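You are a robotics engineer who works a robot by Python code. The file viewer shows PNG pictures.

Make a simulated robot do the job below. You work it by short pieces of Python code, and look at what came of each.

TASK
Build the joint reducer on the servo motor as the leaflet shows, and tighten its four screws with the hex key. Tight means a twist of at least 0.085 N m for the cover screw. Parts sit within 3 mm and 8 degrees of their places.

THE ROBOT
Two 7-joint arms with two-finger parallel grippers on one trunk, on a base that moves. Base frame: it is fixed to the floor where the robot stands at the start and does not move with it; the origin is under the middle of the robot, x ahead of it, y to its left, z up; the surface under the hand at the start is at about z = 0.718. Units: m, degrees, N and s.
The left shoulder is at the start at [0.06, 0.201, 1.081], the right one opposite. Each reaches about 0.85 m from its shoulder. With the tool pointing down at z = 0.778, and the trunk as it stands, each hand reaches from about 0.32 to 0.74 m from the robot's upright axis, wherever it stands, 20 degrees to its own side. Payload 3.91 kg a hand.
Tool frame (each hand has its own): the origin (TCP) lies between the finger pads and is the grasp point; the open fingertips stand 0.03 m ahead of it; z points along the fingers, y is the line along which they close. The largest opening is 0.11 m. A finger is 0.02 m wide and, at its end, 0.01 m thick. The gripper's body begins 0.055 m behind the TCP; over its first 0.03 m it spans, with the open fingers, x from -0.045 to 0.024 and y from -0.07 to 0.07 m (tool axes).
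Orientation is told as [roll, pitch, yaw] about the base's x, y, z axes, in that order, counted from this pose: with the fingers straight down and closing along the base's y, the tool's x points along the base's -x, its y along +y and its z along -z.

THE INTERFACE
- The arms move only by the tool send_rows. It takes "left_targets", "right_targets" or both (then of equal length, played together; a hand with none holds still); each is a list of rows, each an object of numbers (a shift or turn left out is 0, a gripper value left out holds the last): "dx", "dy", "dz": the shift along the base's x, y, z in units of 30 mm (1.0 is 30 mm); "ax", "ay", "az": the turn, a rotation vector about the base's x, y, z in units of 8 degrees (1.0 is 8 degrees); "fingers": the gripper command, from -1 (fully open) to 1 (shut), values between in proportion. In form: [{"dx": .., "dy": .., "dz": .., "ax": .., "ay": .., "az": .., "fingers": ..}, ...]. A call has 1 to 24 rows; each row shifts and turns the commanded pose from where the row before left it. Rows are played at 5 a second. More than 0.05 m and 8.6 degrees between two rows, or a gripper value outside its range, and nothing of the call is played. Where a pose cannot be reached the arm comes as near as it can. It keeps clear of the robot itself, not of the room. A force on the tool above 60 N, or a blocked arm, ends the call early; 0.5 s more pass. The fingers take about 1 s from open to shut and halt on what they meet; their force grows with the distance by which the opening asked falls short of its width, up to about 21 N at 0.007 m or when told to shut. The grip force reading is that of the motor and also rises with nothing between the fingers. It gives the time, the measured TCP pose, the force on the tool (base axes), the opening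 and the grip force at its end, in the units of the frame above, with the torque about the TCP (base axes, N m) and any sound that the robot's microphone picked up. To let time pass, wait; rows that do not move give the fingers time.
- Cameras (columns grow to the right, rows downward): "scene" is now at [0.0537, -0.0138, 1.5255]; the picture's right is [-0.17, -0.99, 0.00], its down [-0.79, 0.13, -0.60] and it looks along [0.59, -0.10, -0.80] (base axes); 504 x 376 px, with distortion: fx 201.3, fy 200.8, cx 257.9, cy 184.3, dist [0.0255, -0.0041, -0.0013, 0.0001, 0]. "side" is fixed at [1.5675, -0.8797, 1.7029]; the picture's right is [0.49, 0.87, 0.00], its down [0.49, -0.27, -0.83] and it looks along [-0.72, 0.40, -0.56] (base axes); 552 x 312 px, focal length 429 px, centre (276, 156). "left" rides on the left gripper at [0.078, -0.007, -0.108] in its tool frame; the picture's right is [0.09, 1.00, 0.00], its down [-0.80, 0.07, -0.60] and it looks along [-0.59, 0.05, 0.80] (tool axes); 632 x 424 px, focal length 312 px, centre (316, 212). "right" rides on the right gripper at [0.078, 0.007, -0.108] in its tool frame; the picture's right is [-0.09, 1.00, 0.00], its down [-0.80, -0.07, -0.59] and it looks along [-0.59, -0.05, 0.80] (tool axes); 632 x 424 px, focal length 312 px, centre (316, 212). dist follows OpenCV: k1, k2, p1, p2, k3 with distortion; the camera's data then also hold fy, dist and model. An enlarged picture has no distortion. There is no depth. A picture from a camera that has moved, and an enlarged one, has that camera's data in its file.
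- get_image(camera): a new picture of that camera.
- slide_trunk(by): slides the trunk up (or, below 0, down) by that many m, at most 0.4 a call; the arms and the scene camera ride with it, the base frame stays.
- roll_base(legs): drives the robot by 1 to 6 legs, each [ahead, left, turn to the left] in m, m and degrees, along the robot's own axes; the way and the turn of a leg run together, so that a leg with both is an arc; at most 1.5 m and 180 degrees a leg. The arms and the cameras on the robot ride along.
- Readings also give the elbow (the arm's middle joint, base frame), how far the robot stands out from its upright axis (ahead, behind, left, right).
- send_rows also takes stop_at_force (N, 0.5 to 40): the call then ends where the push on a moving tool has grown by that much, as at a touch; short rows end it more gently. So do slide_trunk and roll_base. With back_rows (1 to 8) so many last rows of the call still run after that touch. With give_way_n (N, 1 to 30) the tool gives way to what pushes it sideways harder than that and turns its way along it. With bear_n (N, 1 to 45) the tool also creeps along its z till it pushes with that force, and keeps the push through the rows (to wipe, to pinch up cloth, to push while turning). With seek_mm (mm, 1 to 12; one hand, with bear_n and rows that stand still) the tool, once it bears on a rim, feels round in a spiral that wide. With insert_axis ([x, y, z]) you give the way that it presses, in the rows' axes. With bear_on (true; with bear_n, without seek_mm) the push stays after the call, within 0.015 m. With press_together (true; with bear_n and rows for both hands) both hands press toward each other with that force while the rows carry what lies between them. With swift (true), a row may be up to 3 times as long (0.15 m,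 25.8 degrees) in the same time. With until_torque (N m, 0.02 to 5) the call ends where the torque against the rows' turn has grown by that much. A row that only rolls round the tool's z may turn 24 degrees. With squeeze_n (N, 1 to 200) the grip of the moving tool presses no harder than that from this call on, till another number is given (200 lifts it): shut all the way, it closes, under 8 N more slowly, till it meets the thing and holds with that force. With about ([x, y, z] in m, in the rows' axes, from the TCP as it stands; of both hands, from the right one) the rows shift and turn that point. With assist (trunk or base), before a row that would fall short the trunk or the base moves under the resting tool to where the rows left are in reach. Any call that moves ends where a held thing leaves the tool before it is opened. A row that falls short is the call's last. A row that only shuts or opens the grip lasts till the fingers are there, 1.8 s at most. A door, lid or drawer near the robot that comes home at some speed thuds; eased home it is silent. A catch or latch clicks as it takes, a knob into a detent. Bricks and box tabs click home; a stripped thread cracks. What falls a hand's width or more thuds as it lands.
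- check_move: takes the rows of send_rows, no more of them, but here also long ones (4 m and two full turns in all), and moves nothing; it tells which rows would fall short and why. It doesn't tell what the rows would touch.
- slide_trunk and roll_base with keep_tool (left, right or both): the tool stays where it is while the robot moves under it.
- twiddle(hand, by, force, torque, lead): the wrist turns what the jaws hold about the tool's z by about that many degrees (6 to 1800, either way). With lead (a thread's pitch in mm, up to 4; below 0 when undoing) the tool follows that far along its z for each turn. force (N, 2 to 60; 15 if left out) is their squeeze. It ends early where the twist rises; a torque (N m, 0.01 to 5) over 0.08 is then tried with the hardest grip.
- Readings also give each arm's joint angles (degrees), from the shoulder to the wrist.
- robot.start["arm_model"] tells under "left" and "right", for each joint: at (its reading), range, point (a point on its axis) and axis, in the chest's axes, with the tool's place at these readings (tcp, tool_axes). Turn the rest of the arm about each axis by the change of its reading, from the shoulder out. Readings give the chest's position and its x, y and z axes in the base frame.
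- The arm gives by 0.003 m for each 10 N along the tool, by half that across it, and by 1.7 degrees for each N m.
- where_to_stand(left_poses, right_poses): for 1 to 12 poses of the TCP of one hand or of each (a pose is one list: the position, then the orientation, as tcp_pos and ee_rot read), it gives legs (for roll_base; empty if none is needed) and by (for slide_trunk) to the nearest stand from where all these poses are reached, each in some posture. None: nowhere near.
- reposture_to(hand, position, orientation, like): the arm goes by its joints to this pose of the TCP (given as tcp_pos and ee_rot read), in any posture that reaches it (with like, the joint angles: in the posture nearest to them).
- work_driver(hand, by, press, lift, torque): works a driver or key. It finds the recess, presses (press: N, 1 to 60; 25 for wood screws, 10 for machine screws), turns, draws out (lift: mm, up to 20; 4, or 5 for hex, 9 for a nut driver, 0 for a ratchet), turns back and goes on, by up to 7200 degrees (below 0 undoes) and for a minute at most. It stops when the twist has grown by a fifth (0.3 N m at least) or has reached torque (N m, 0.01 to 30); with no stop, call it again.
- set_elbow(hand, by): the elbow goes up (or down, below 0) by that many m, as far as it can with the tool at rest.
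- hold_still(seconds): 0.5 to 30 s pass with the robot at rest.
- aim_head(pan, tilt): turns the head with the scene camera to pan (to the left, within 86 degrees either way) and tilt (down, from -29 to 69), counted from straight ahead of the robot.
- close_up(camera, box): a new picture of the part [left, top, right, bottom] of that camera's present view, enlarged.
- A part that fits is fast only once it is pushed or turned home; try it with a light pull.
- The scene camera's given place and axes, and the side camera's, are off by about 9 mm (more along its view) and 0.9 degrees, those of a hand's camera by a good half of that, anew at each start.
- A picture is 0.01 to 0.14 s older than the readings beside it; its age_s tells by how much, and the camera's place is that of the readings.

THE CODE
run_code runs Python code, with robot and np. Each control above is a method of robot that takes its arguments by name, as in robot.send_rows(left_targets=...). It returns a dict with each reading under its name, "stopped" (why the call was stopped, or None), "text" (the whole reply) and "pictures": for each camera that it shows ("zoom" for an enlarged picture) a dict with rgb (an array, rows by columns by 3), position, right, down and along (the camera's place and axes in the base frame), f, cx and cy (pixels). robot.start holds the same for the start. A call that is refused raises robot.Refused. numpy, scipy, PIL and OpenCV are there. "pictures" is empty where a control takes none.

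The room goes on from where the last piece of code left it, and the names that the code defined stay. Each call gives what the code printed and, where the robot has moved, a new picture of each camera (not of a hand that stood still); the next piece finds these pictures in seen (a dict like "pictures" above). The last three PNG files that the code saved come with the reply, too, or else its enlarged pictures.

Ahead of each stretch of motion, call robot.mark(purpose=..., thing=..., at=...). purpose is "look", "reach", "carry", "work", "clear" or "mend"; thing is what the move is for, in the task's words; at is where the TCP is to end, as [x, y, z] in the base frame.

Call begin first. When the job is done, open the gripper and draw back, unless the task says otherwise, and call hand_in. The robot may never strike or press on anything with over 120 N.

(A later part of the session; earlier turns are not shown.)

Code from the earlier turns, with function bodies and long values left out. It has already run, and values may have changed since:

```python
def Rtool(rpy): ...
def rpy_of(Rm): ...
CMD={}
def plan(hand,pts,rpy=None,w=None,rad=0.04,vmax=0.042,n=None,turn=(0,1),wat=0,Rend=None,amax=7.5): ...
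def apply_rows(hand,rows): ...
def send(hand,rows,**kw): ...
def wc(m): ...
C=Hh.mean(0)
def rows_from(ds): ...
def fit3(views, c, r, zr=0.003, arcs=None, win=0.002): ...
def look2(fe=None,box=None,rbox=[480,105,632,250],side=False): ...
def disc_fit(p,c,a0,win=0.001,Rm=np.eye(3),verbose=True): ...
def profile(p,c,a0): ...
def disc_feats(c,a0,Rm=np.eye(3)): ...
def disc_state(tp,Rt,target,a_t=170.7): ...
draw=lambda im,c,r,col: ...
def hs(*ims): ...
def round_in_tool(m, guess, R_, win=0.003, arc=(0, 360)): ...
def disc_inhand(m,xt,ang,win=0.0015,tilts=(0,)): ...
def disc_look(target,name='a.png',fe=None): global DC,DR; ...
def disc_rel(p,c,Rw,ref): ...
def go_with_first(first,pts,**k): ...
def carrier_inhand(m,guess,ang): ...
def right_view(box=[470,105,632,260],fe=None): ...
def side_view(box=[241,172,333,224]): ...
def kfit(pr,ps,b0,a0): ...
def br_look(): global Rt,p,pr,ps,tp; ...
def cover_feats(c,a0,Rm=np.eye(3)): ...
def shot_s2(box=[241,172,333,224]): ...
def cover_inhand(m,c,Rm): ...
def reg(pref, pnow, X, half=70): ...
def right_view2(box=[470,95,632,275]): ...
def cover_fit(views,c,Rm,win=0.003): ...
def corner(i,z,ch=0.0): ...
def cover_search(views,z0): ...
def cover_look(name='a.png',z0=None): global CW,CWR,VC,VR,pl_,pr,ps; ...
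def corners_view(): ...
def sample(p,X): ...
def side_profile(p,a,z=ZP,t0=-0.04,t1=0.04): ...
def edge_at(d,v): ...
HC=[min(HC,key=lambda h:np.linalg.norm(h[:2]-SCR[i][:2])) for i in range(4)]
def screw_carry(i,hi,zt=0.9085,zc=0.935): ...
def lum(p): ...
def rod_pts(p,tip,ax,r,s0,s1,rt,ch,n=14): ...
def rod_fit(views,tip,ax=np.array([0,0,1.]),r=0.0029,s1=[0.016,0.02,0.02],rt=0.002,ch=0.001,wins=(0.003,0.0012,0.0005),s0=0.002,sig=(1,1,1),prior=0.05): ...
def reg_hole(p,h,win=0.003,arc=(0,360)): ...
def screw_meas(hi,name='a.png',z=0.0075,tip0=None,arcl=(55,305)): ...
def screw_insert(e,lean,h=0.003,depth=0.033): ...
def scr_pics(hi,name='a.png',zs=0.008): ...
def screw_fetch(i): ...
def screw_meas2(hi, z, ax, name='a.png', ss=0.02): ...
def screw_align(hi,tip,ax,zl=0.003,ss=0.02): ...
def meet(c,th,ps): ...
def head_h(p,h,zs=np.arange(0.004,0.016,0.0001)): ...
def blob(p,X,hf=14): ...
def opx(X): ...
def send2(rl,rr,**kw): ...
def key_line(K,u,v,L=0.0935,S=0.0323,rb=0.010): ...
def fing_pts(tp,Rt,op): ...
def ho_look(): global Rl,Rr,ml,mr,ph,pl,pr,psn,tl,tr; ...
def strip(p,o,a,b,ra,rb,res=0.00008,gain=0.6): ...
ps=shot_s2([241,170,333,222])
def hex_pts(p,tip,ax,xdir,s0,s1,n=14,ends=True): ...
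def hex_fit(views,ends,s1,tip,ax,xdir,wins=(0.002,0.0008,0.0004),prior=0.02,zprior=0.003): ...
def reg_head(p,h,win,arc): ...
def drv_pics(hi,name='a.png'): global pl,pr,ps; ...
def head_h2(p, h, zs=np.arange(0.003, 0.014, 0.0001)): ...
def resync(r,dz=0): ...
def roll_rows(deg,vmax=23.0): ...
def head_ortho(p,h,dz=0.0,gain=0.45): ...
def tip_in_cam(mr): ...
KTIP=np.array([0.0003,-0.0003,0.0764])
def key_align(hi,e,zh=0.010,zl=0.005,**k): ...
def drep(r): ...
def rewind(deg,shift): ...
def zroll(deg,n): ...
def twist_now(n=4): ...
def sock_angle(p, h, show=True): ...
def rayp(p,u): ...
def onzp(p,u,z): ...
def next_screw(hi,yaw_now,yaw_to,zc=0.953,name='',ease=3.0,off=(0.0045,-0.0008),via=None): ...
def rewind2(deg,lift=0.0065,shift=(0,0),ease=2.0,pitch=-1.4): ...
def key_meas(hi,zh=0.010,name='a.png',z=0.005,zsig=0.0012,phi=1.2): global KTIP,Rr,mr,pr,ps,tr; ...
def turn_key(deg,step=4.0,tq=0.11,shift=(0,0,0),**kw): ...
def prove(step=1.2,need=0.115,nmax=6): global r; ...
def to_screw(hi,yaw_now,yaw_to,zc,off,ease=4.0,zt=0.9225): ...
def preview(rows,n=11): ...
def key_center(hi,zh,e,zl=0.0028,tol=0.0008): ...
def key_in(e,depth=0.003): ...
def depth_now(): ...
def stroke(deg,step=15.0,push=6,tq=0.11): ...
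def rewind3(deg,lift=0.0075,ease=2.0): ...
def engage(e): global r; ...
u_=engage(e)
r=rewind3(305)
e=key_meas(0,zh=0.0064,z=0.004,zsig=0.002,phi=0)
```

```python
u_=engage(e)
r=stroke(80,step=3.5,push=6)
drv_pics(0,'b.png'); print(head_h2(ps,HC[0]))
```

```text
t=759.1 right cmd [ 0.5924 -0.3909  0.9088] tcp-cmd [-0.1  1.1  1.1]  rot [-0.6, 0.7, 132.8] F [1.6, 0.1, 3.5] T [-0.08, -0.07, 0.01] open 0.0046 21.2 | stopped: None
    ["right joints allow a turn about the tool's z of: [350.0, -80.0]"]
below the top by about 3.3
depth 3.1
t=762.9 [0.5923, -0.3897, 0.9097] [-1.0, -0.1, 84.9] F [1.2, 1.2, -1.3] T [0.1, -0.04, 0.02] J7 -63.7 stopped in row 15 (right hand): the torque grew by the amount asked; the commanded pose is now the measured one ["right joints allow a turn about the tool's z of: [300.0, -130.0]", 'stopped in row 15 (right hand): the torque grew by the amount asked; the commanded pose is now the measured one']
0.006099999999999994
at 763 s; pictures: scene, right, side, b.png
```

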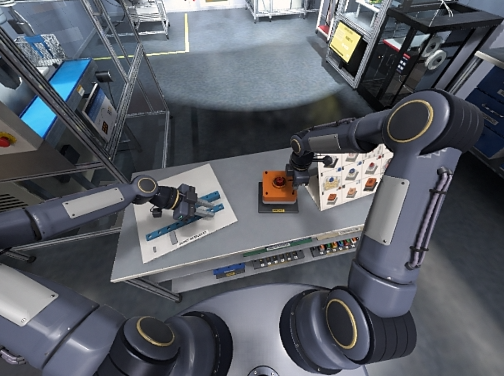

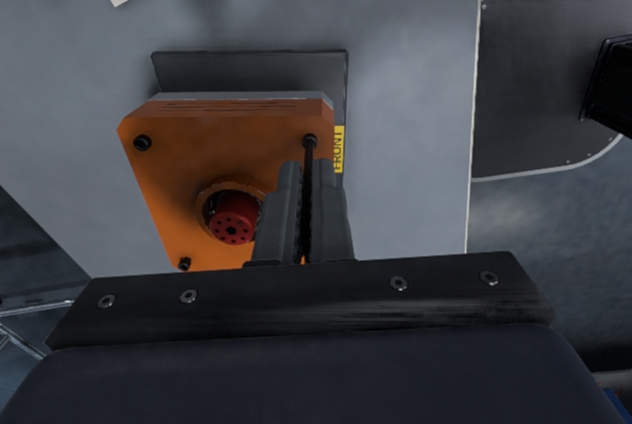

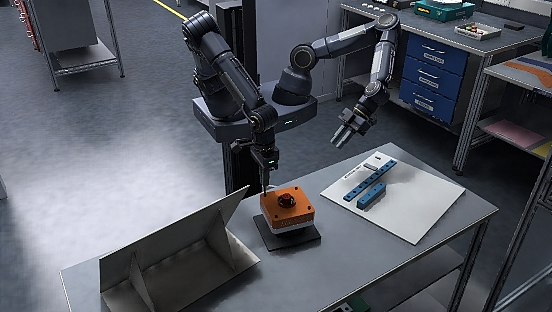

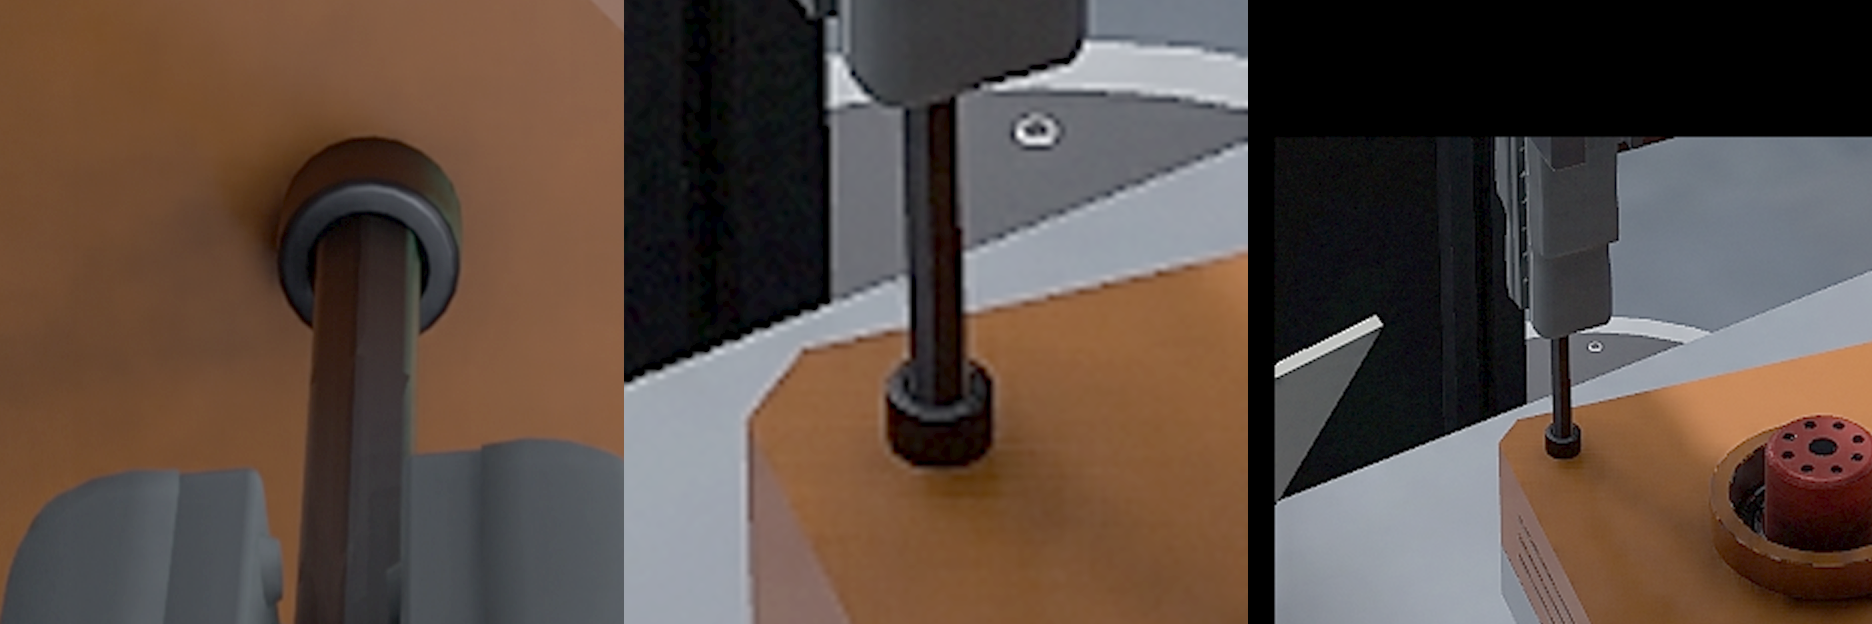

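```python
r=turn_key(2.0,step=1.0,tq=0,shift=(0,0,-0.001))
prove(step=1.0,need=0.135,nmax=8)
drv_pics(0,'b.png'); print(head_h2(ps,HC[0]))
```

```text
clock: 763.6
right_tcp_pos: [0.5925, -0.3893, 0.9097]
right_ee_rot: [-1.0, 0.4, 83.3]
right_wrist_force: [1.1, 0.4, 0.9]
right_wrist_torque: [0.04, 0.03, 0.07]
right_opening: 0.0046
right_grasp_force: 20.7
right_joint angles: [2.4, 39.7, 3.0, 95.2, -30.8, 48.2, -61.9]
right_elbow: [0.3662, -0.4729, 1.3224]
right joints allow a turn about the tool's z of: [300.0, -130.0]
0 rolled 1.0 twist 0.119 0.089 open 0.0046 F [0.9, 0.7, 1.7] []
1 rolled 2.3 twist 0.149 0.099 open 0.0048 F [0.6, 1.2, 4.4] []
2 rolled 3.0 twist 0.179 0.099 open 0.0048 F [1.6, 0.5, 2.1] []
0.005999999999999995
at 766 s; pictures: scene, right, side, b.png
```

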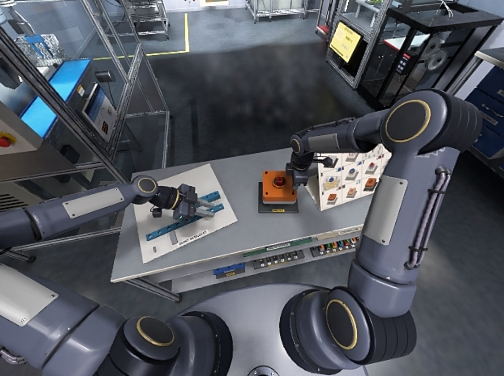

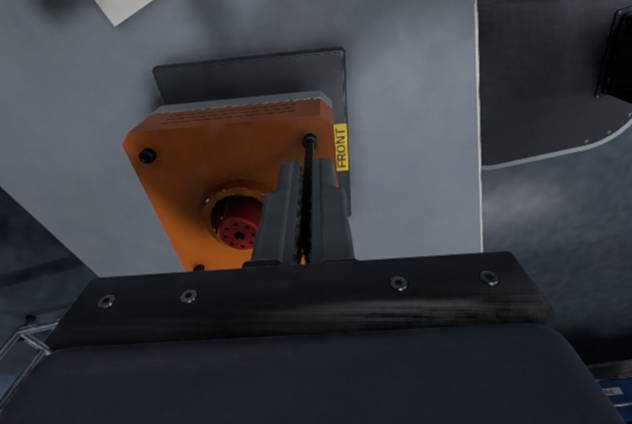

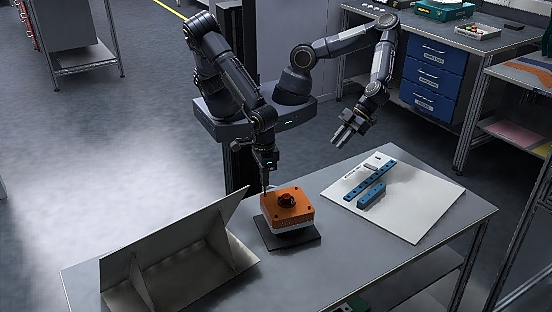

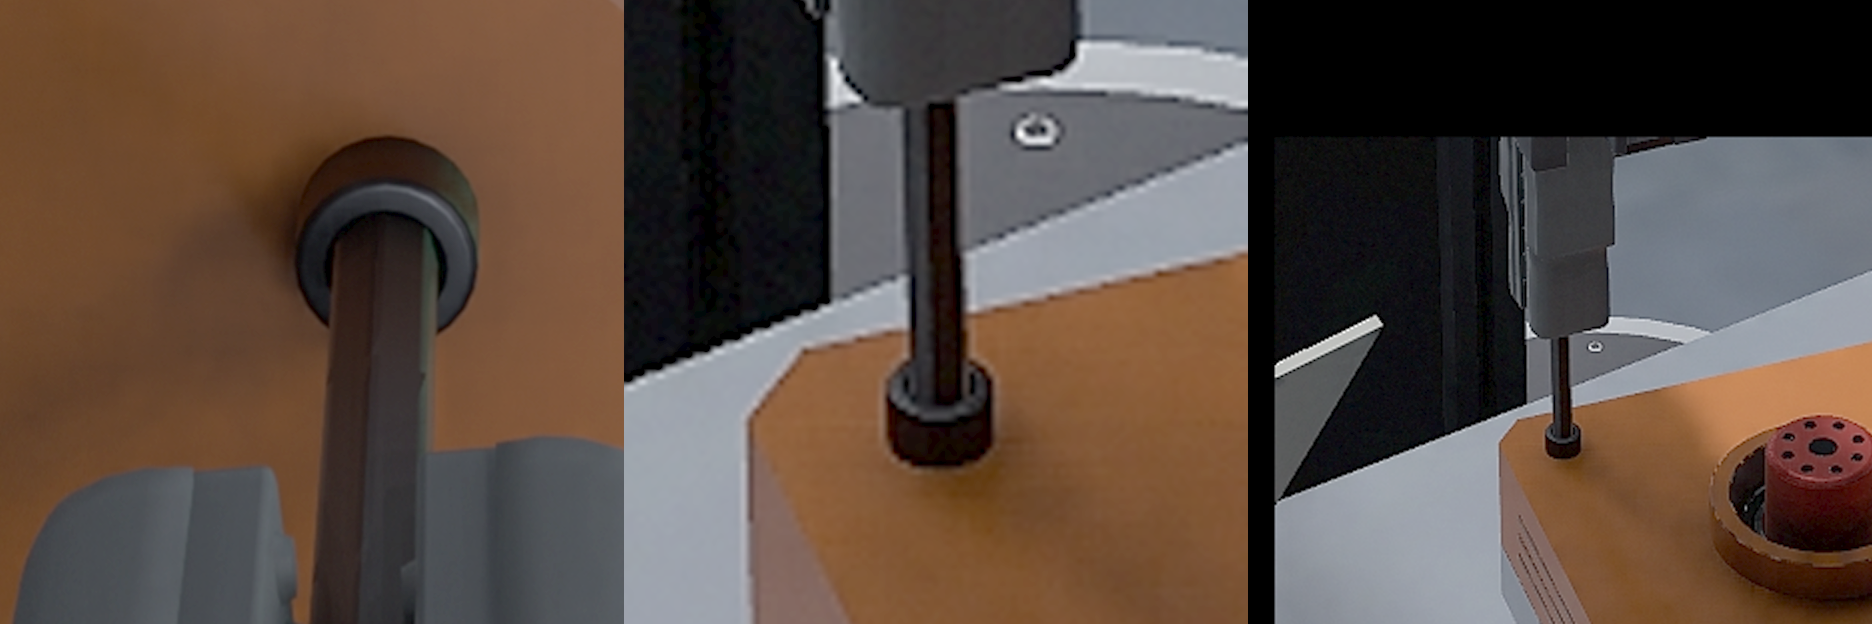

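```python
prove(step=1.5,need=0.15,nmax=3)
drv_pics(0,'b.png'); print(head_h2(ps,HC[0]))
```

```text
0 rolled 1.3 twist 0.159 0.119 open 0.0048 F [2.8, 0.9, 2.2] []
1 rolled 3.1 twist 0.141 0.112 open 0.0048 F [1.0, -1.1, 4.6] []
2 rolled 4.3 twist 0.191 0.161 open 0.0048 F [1.3, -0.6, 3.4] []
0.006099999999999994
at 769 s; pictures: scene, right, side, b.png
```

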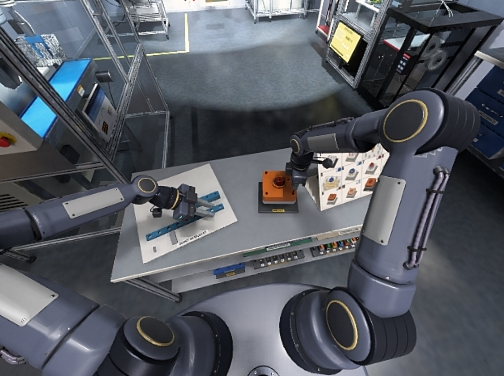

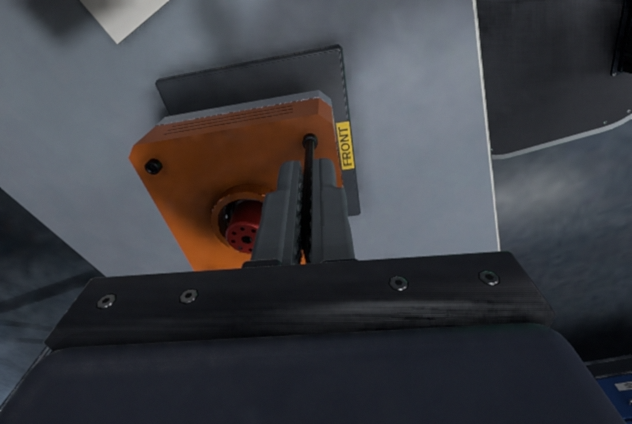

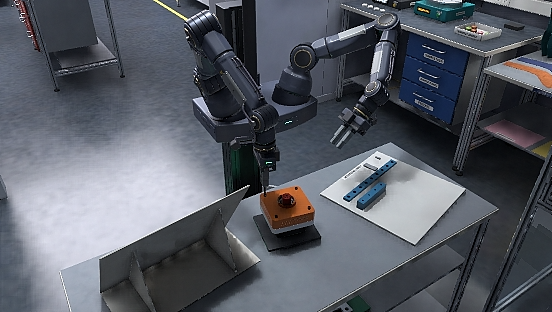

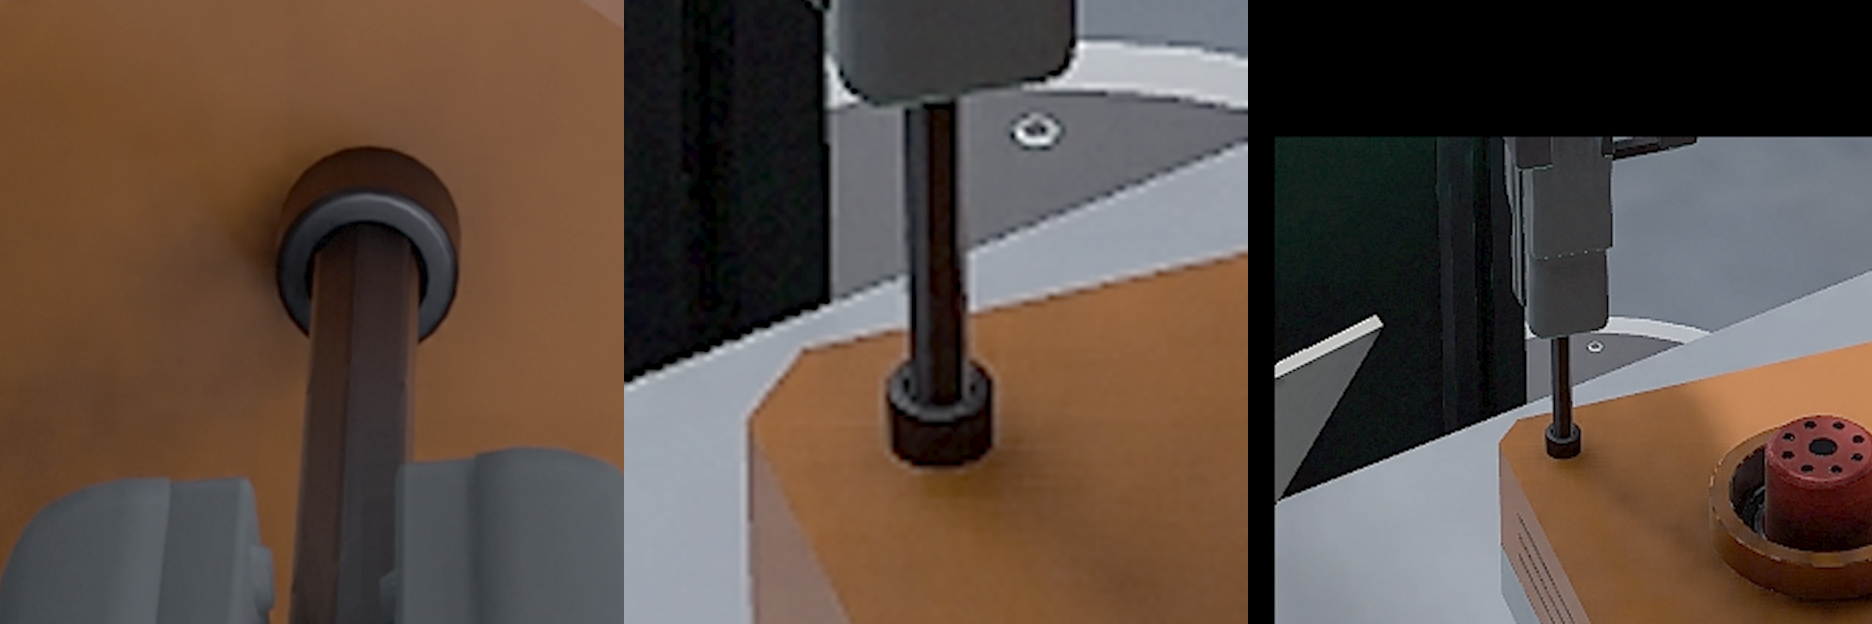

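```python
resync(r)
print(CMD['right'][0],rpy_of(CMD['right'][1]))
def to_screw2(hi,yaw_to,zc,off,ease=4.0,zt=0.9225):
    sv=[CMD['right'][0].copy(),CMD['right'][1].copy()]
    first=zroll(-ease,1)+rows_from([[0,0,0.003],[0,0,0.005]]); apply_rows('right',first); c0=CMD['right'][0].copy()
    R1=Rtool([0,0,yaw_to]); tgt=np.r_[HC[hi][:2]-off-(R1@KTIP)[:2],zt]
    rows=first+plan('right',[[c0[0],c0[1],zc],[tgt[0],tgt[1],zc],tgt],rpy=[0,0,yaw_to],rad=[0.015,0.012,0],vmax=0.034,turn=(0.0,1),amax=8.5)
    CMD['right']=sv; return rows
rows=to_screw2(2,204,0.953,off=np.array([0.004,0.0]))
print(len(rows)); P=preview(rows,30); print(np.c_[P,np.linalg.norm(P[:,:2]-C[:2],axis=1)].round(4))
q=robot.check_move(right_targets=rows[:24]); print(q['text'])
```

```text
[ 0.5928 -0.3894  0.9096] [-0.9  0.2 76. ]
23
[[ 0.5942 -0.3891  0.8332  0.078 ]
 [ 0.5942 -0.3891  0.8362  0.078 ]
 [ 0.5942 -0.3891  0.8412  0.078 ]
 [ 0.5942 -0.3891  0.8425  0.078 ]
 [ 0.5941 -0.389   0.8463  0.078 ]
 [ 0.594  -0.389   0.8526  0.078 ]
 [ 0.5939 -0.3889  0.8612  0.0781]
 [ 0.5959 -0.3874  0.8714  0.0756]
 [ 0.6047 -0.3812  0.8766  0.0649]
 [ 0.616  -0.3732  0.8766  0.051 ]
 [ 0.6284 -0.3646  0.8766  0.036 ]
 [ 0.6413 -0.3555  0.8766  0.0204]
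 [ 0.6546 -0.3463  0.8766  0.0056]
 [ 0.6679 -0.337   0.8766  0.0131]
 [ 0.6809 -0.3281  0.8766  0.0285]
 [ 0.6932 -0.3195  0.8766  0.0434]
 [ 0.7046 -0.3117  0.8766  0.0571]
 [ 0.7146 -0.3049  0.875   0.0692]
 [ 0.7185 -0.3023  0.8661  0.0739]
 [ 0.7185 -0.3023  0.8575  0.0738]
 [ 0.7185 -0.3024  0.8512  0.0738]
 [ 0.7184 -0.3025  0.8474  0.0737]
 [ 0.7184 -0.3026  0.8461  0.0736]]
every row is in reach
at 769 s; pictures: scene, side
```

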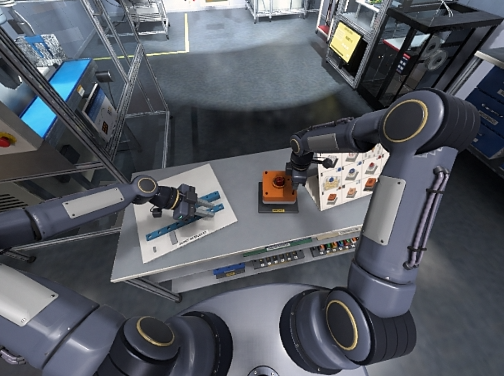

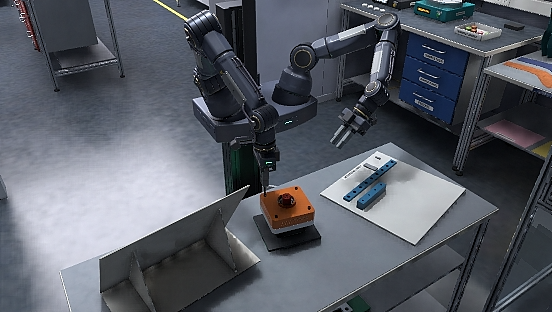

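```python
robot.mark(purpose='carry',thing='hex key to the far left screw',at=[0.718,-0.3026,0.9225])
r=send('right',rows+[dict()])
e=key_meas(2,zh=0.0097,z=0.006,zsig=0.002,phi=0)
print(r['right_joint angles'],r['right_ee_rot'])
```

```text
t=774.3 right cmd [ 0.7193 -0.3024  0.9225] tcp-cmd [ 0.3  0.2 -0.3]  rot [-0.1, -0.4, -156.6] F [0.1, -0.4, -0.5] T [0.01, 0.0, 0.06] open 0.0044 21.2 | stopped: None
    ["right joints allow a turn about the tool's z of: [360.0, 0.0]"]
tip in tool [-0.85 -0.1  76.4 ] side reg [-0.1  0.3] tip-head [ 0.03 -1.1   5.15] rpy [  -0.05   -0.45 -156.78]
[8.0, 66.0, 38.3, 56.3, -56.0, 78.1, -171.9] [-0.1, -0.4, -156.6]
at 774 s; pictures: scene, right, side, a.png
```

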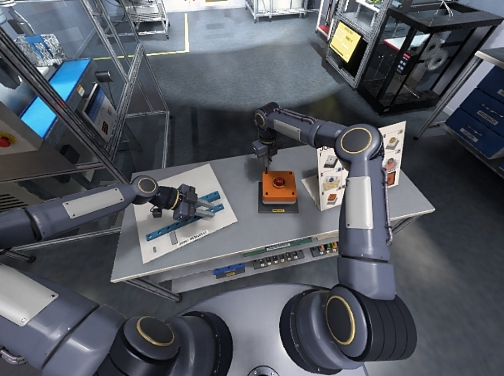

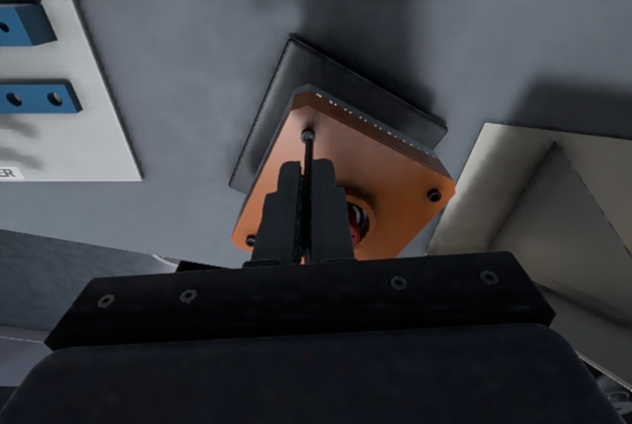

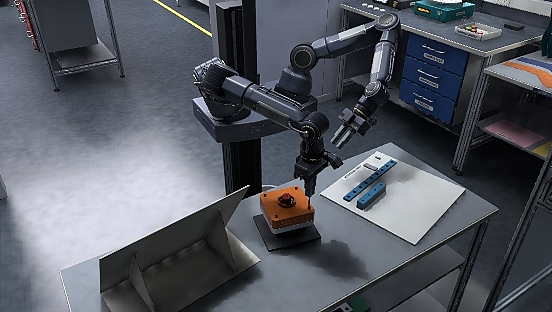

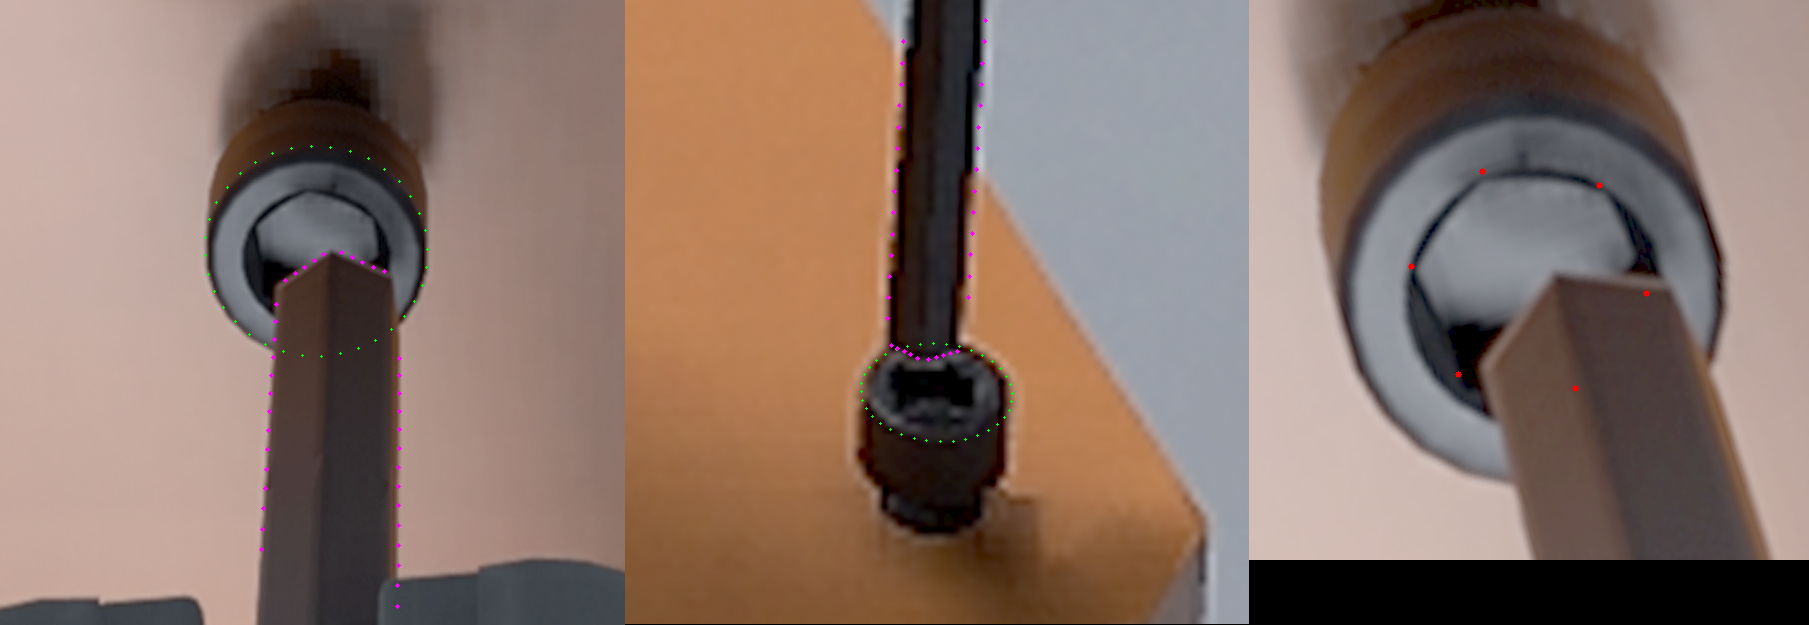

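```python
robot.mark(purpose='work',thing='far left screw',at=[0.7193,-0.3015,0.913])
PHI=0.0
e=key_center(2,0.0097,e)
print(e)
```

```text
t=775.2 right cmd [ 0.7192 -0.3017  0.9202] tcp-cmd [ 0.1  0.  -0.3]  rot [0.0, -0.3, -156.8] F [0.4, 0.6, -0.9] T [0.02, 0.04, -0.02] open 0.0044 21.1 | stopped: None
    ["right joints allow a turn about the tool's z of: [360.0, 0.0]"]
tip in tool [-1.   -0.15 76.4 ] side reg [-0.1  0.3] tip-head [ 0.29 -0.08  3.  ] rpy [  -0.04   -0.42 -156.79]
[ 0.0003 -0.0001  0.003 ]
at 775 s; pictures: scene, right, side, a.png
```

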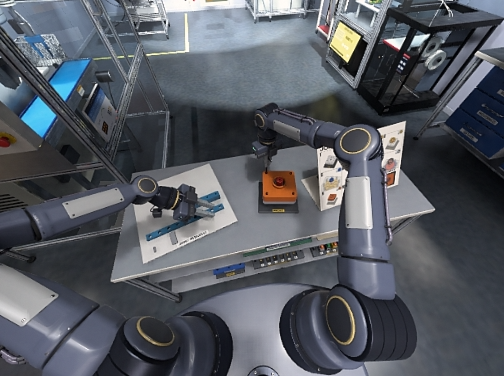

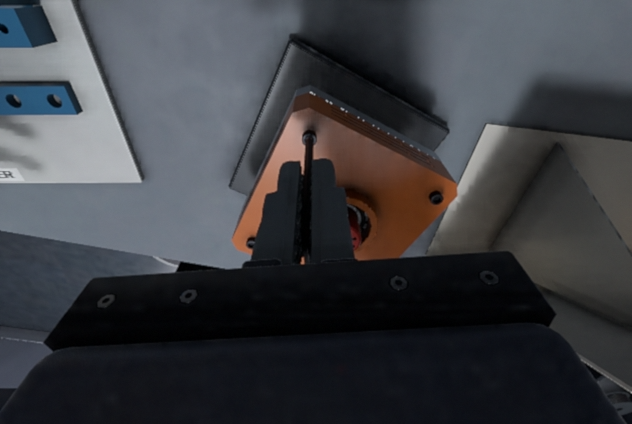

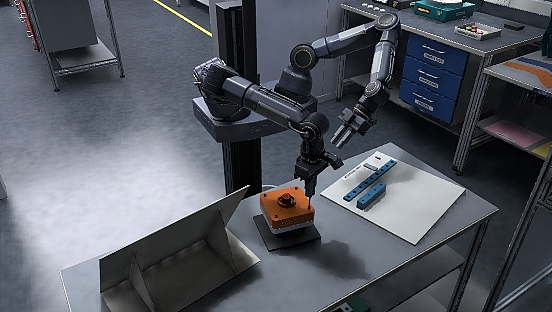

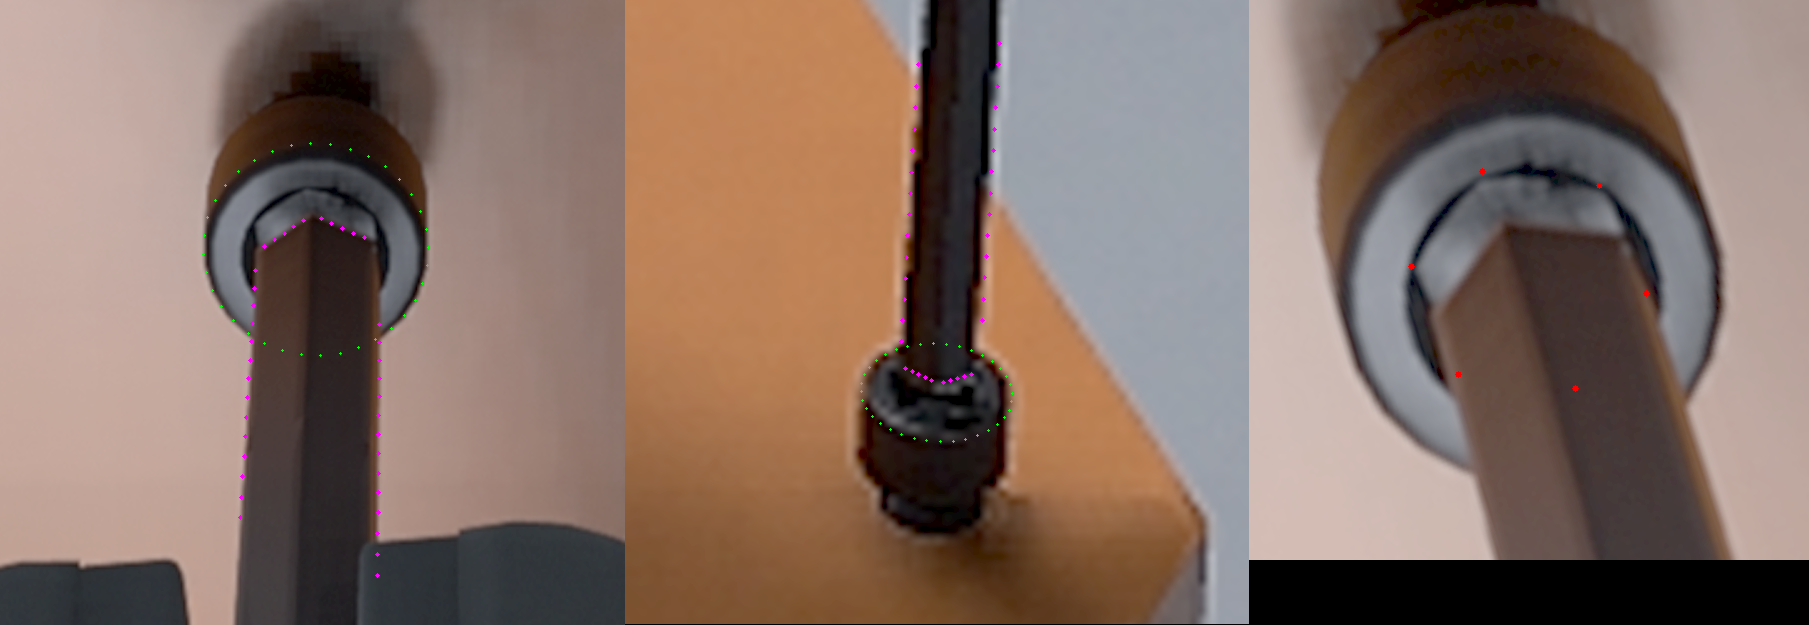

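```python
q=robot.check_move(right_targets=roll_rows(-365)); print(q['text'])
if 'every row is in reach' in q['text']:
    u_=engage(e)
    r=stroke(363-u_,step=17.5)
    drv_pics(2,'b.png'); print(head_h2(ps,HC[2]))
```

```text
every row is in reach
t=777.0 right cmd [ 0.719  -0.3016  0.913 ] tcp-cmd [ 0.7 -0.9  1.1]  rot [-0.3, -0.1, -156.7] F [0.1, 1.6, 3.1] T [0.16, -0.05, -0.01] open 0.0044 21.1 | stopped: None
    ["right joints allow a turn about the tool's z of: [360.0, 0.0]"]
below the top by about 2.8
depth 3.0
t=781.8 [0.7188, -0.3025, 0.9136] [-0.5, -0.1, -159.4] F [-0.9, 1.2, 5.0] T [0.15, 0.02, 0.04] J7 162.3 None ["right joints allow a turn about the tool's z of: [20.0, -360.0]"]
0.008699999999999989
at 782 s; pictures: scene, right, side, b.png
```

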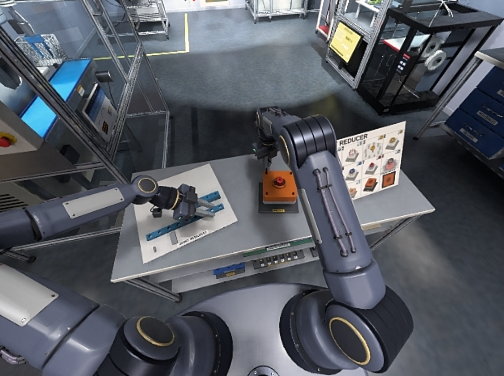

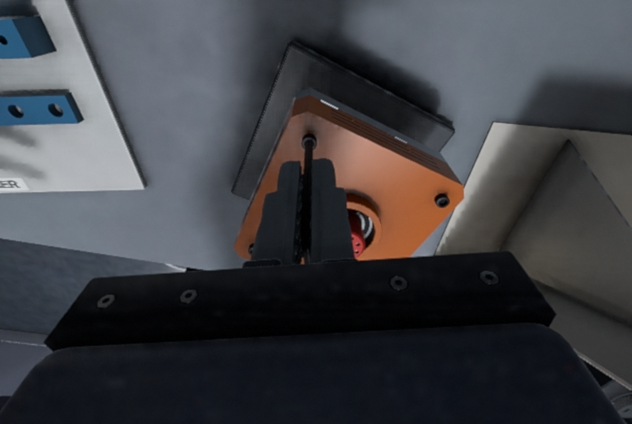

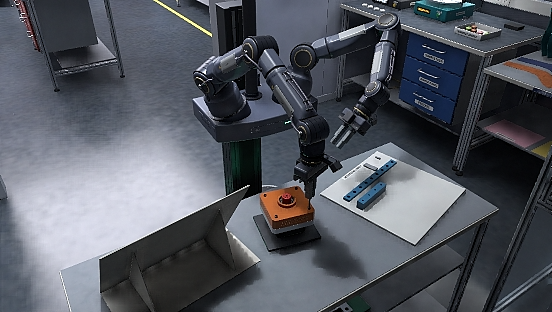

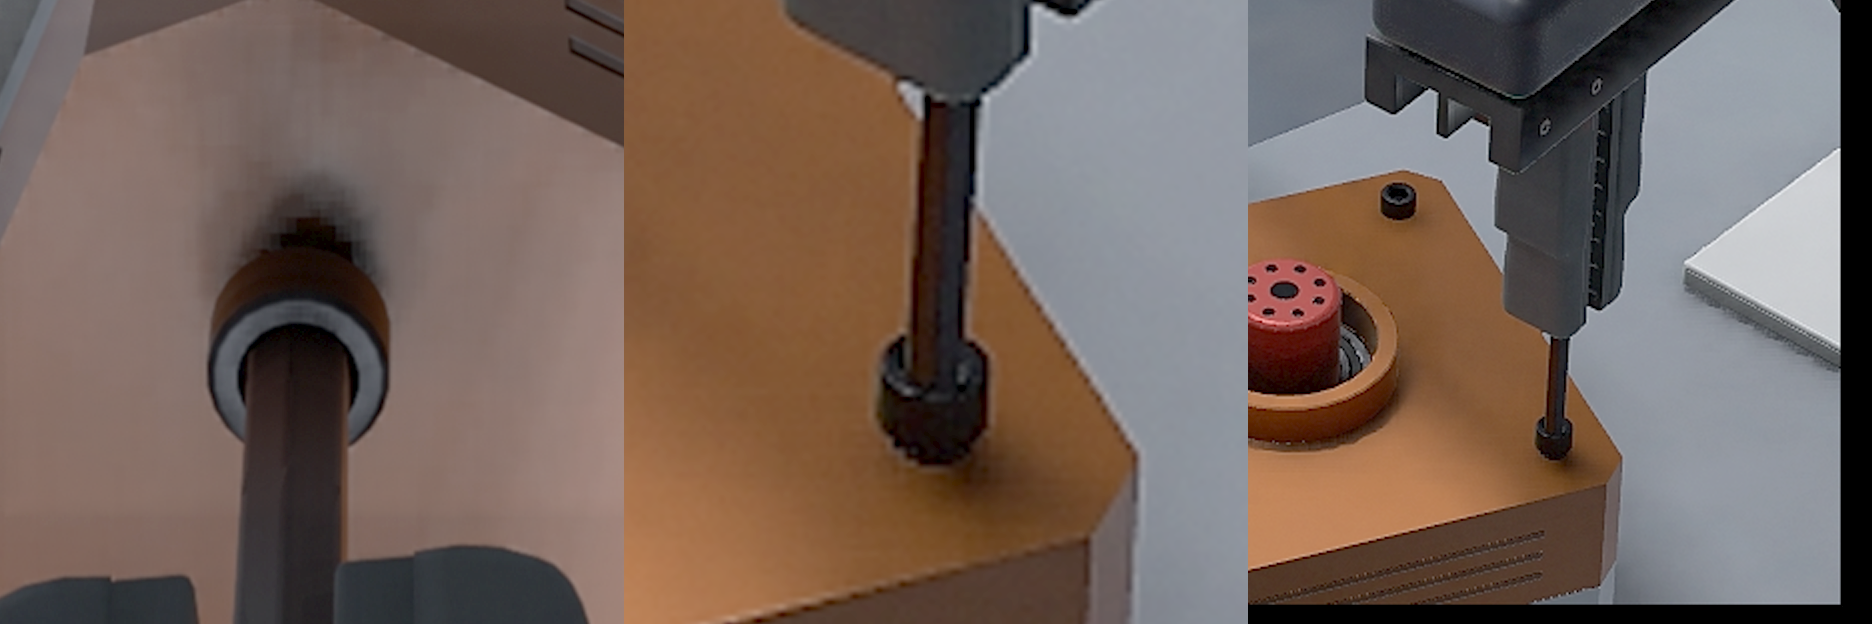

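```python
r=rewind3(363)
e=key_meas(2,zh=0.0087,z=0.004,zsig=0.002,phi=0)
print(r['right_joint angles'],r['right_ee_rot'])
```

```text
t=786.2 right cmd [ 0.719  -0.3017  0.9211] tcp-cmd [ 0.3 -2.9 -3.1]  rot [-0.3, -0.3, -156.8] F [-0.1, 0.2, -0.6] T [-0.03, 0.0, 0.01] open 0.0044 20.7 | stopped: None
    ["right joints allow a turn about the tool's z of: [360.0, 0.0]"]
tip in tool [-1.2 -0.2 76.4] side reg [-0.1  0.1] tip-head [ 0.08 -1.14  2.8 ] rpy [  -0.18   -0.37 -156.83]
[7.9, 66.0, 37.4, 56.2, -55.1, 77.4, -172.2] [-0.3, -0.3, -156.8]
at 786 s; pictures: scene, right, side, a.png
```

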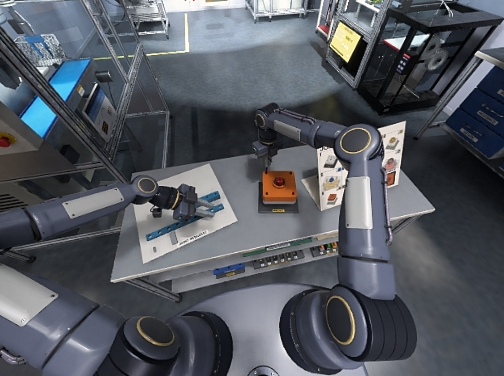

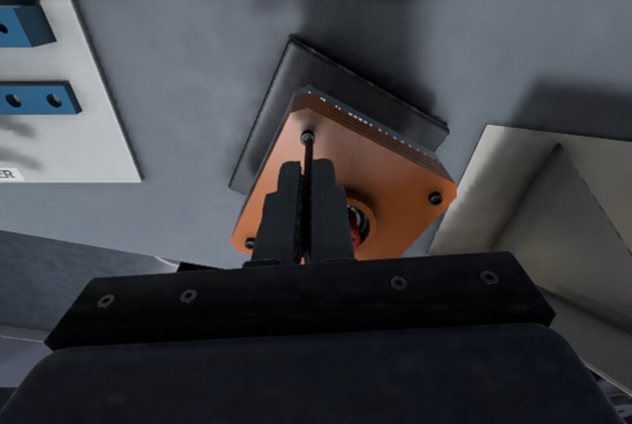

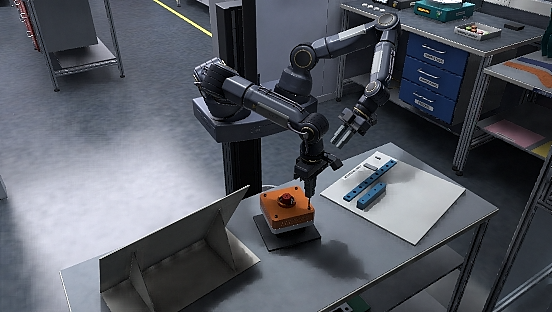

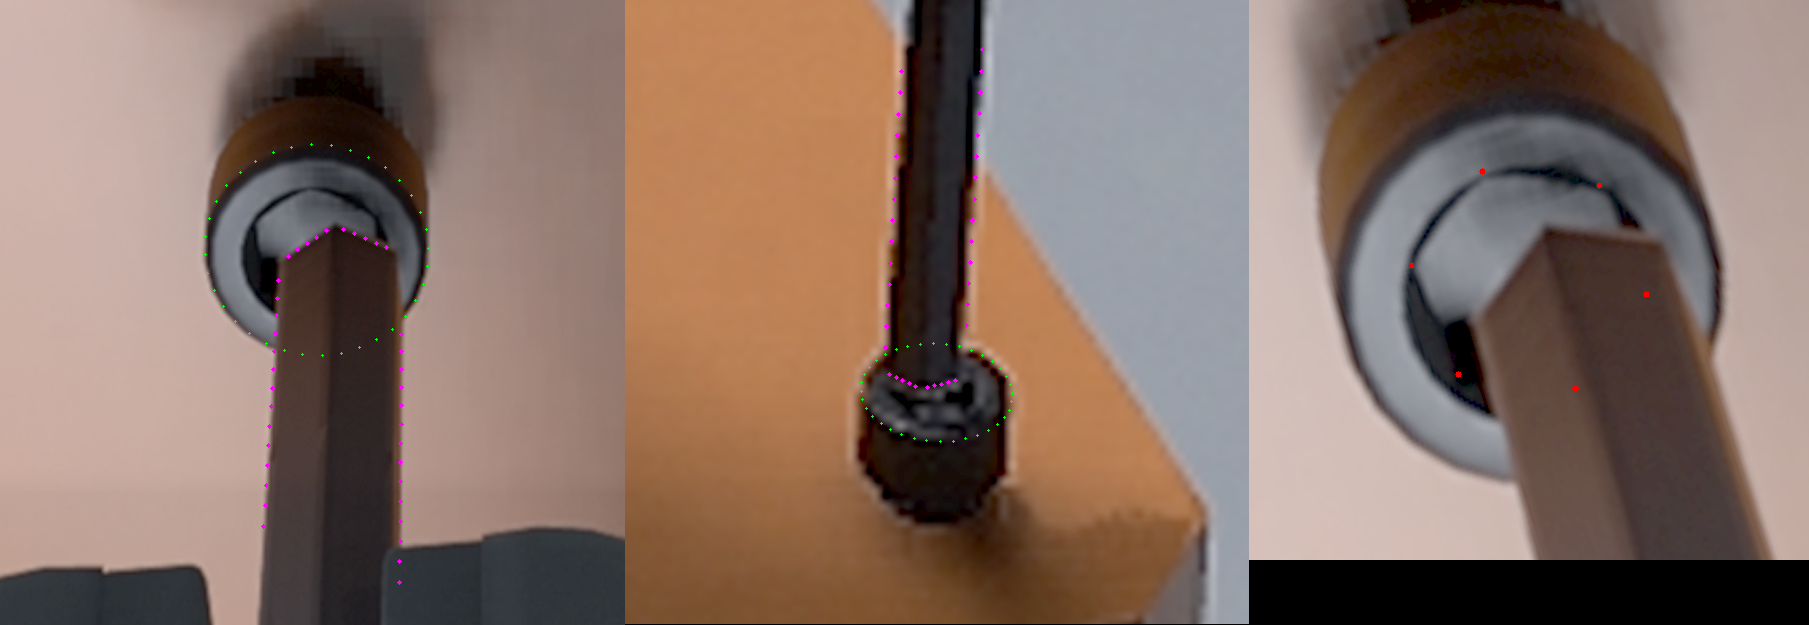

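```python
e=key_center(2,0.0087,e,zl=0.0025)
if np.linalg.norm(e[:2])<0.0008:
    u_=engage(e)
    r=stroke(363-u_,step=17.5)
    drv_pics(2,'b.png'); print(head_h2(ps,HC[2]))
```

```text
t=786.9 right cmd [ 0.719  -0.301   0.9208] tcp-cmd [ 0.3 -3.9 -2.6]  rot [-0.3, -0.4, -157.1] F [1.1, -0.5, -0.2] T [0.03, 0.0, -0.01] open 0.0044 20.9 | stopped: None
    ["right joints allow a turn about the tool's z of: [360.0, 0.0]"]
tip in tool [-1.25 -0.2  76.4 ] side reg [-0.1  0.1] tip-head [-0.03 -1.55  2.9 ] rpy [  -0.16   -0.38 -156.93]
t=787.6 right cmd [ 0.719  -0.3001  0.9204] tcp-cmd [-0.9 -2.4 -2.3]  rot [-0.3, -0.4, -157.0] F [0.1, -0.8, -0.5] T [0.02, -0.03, -0.03] open 0.0044 21.3 | stopped: None
    ["right joints allow a turn about the tool's z of: [360.0, 0.0]"]
tip in tool [-1.1  -0.15 76.4 ] side reg [-0.1  0.2] tip-head [-0.29 -0.55  2.05] rpy [  -0.3    -0.37 -156.92]
t=789.4 right cmd [ 0.7192 -0.2996  0.9142] tcp-cmd [-0.7 -1.4 -1.4]  rot [-0.3, -0.3, -157.1] F [-0.2, -0.4, 2.8] T [-0.01, 0.0, 0.0] open 0.0044 21.0 | stopped: None
    ["right joints allow a turn about the tool's z of: [360.0, 0.0]"]
below the top by about 3.3
depth 3.0
t=794.3 [0.7191, -0.3007, 0.9122] [-0.2, -0.3, -159.5] F [-2.0, -0.1, 5.2] T [-0.05, 0.08, 0.04] J7 162.2 None ["right joints allow a turn about the tool's z of: [20.0, -360.0]"]
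0.007599999999999992
at 794 s; pictures: scene, right, side, a.png, b.png
```

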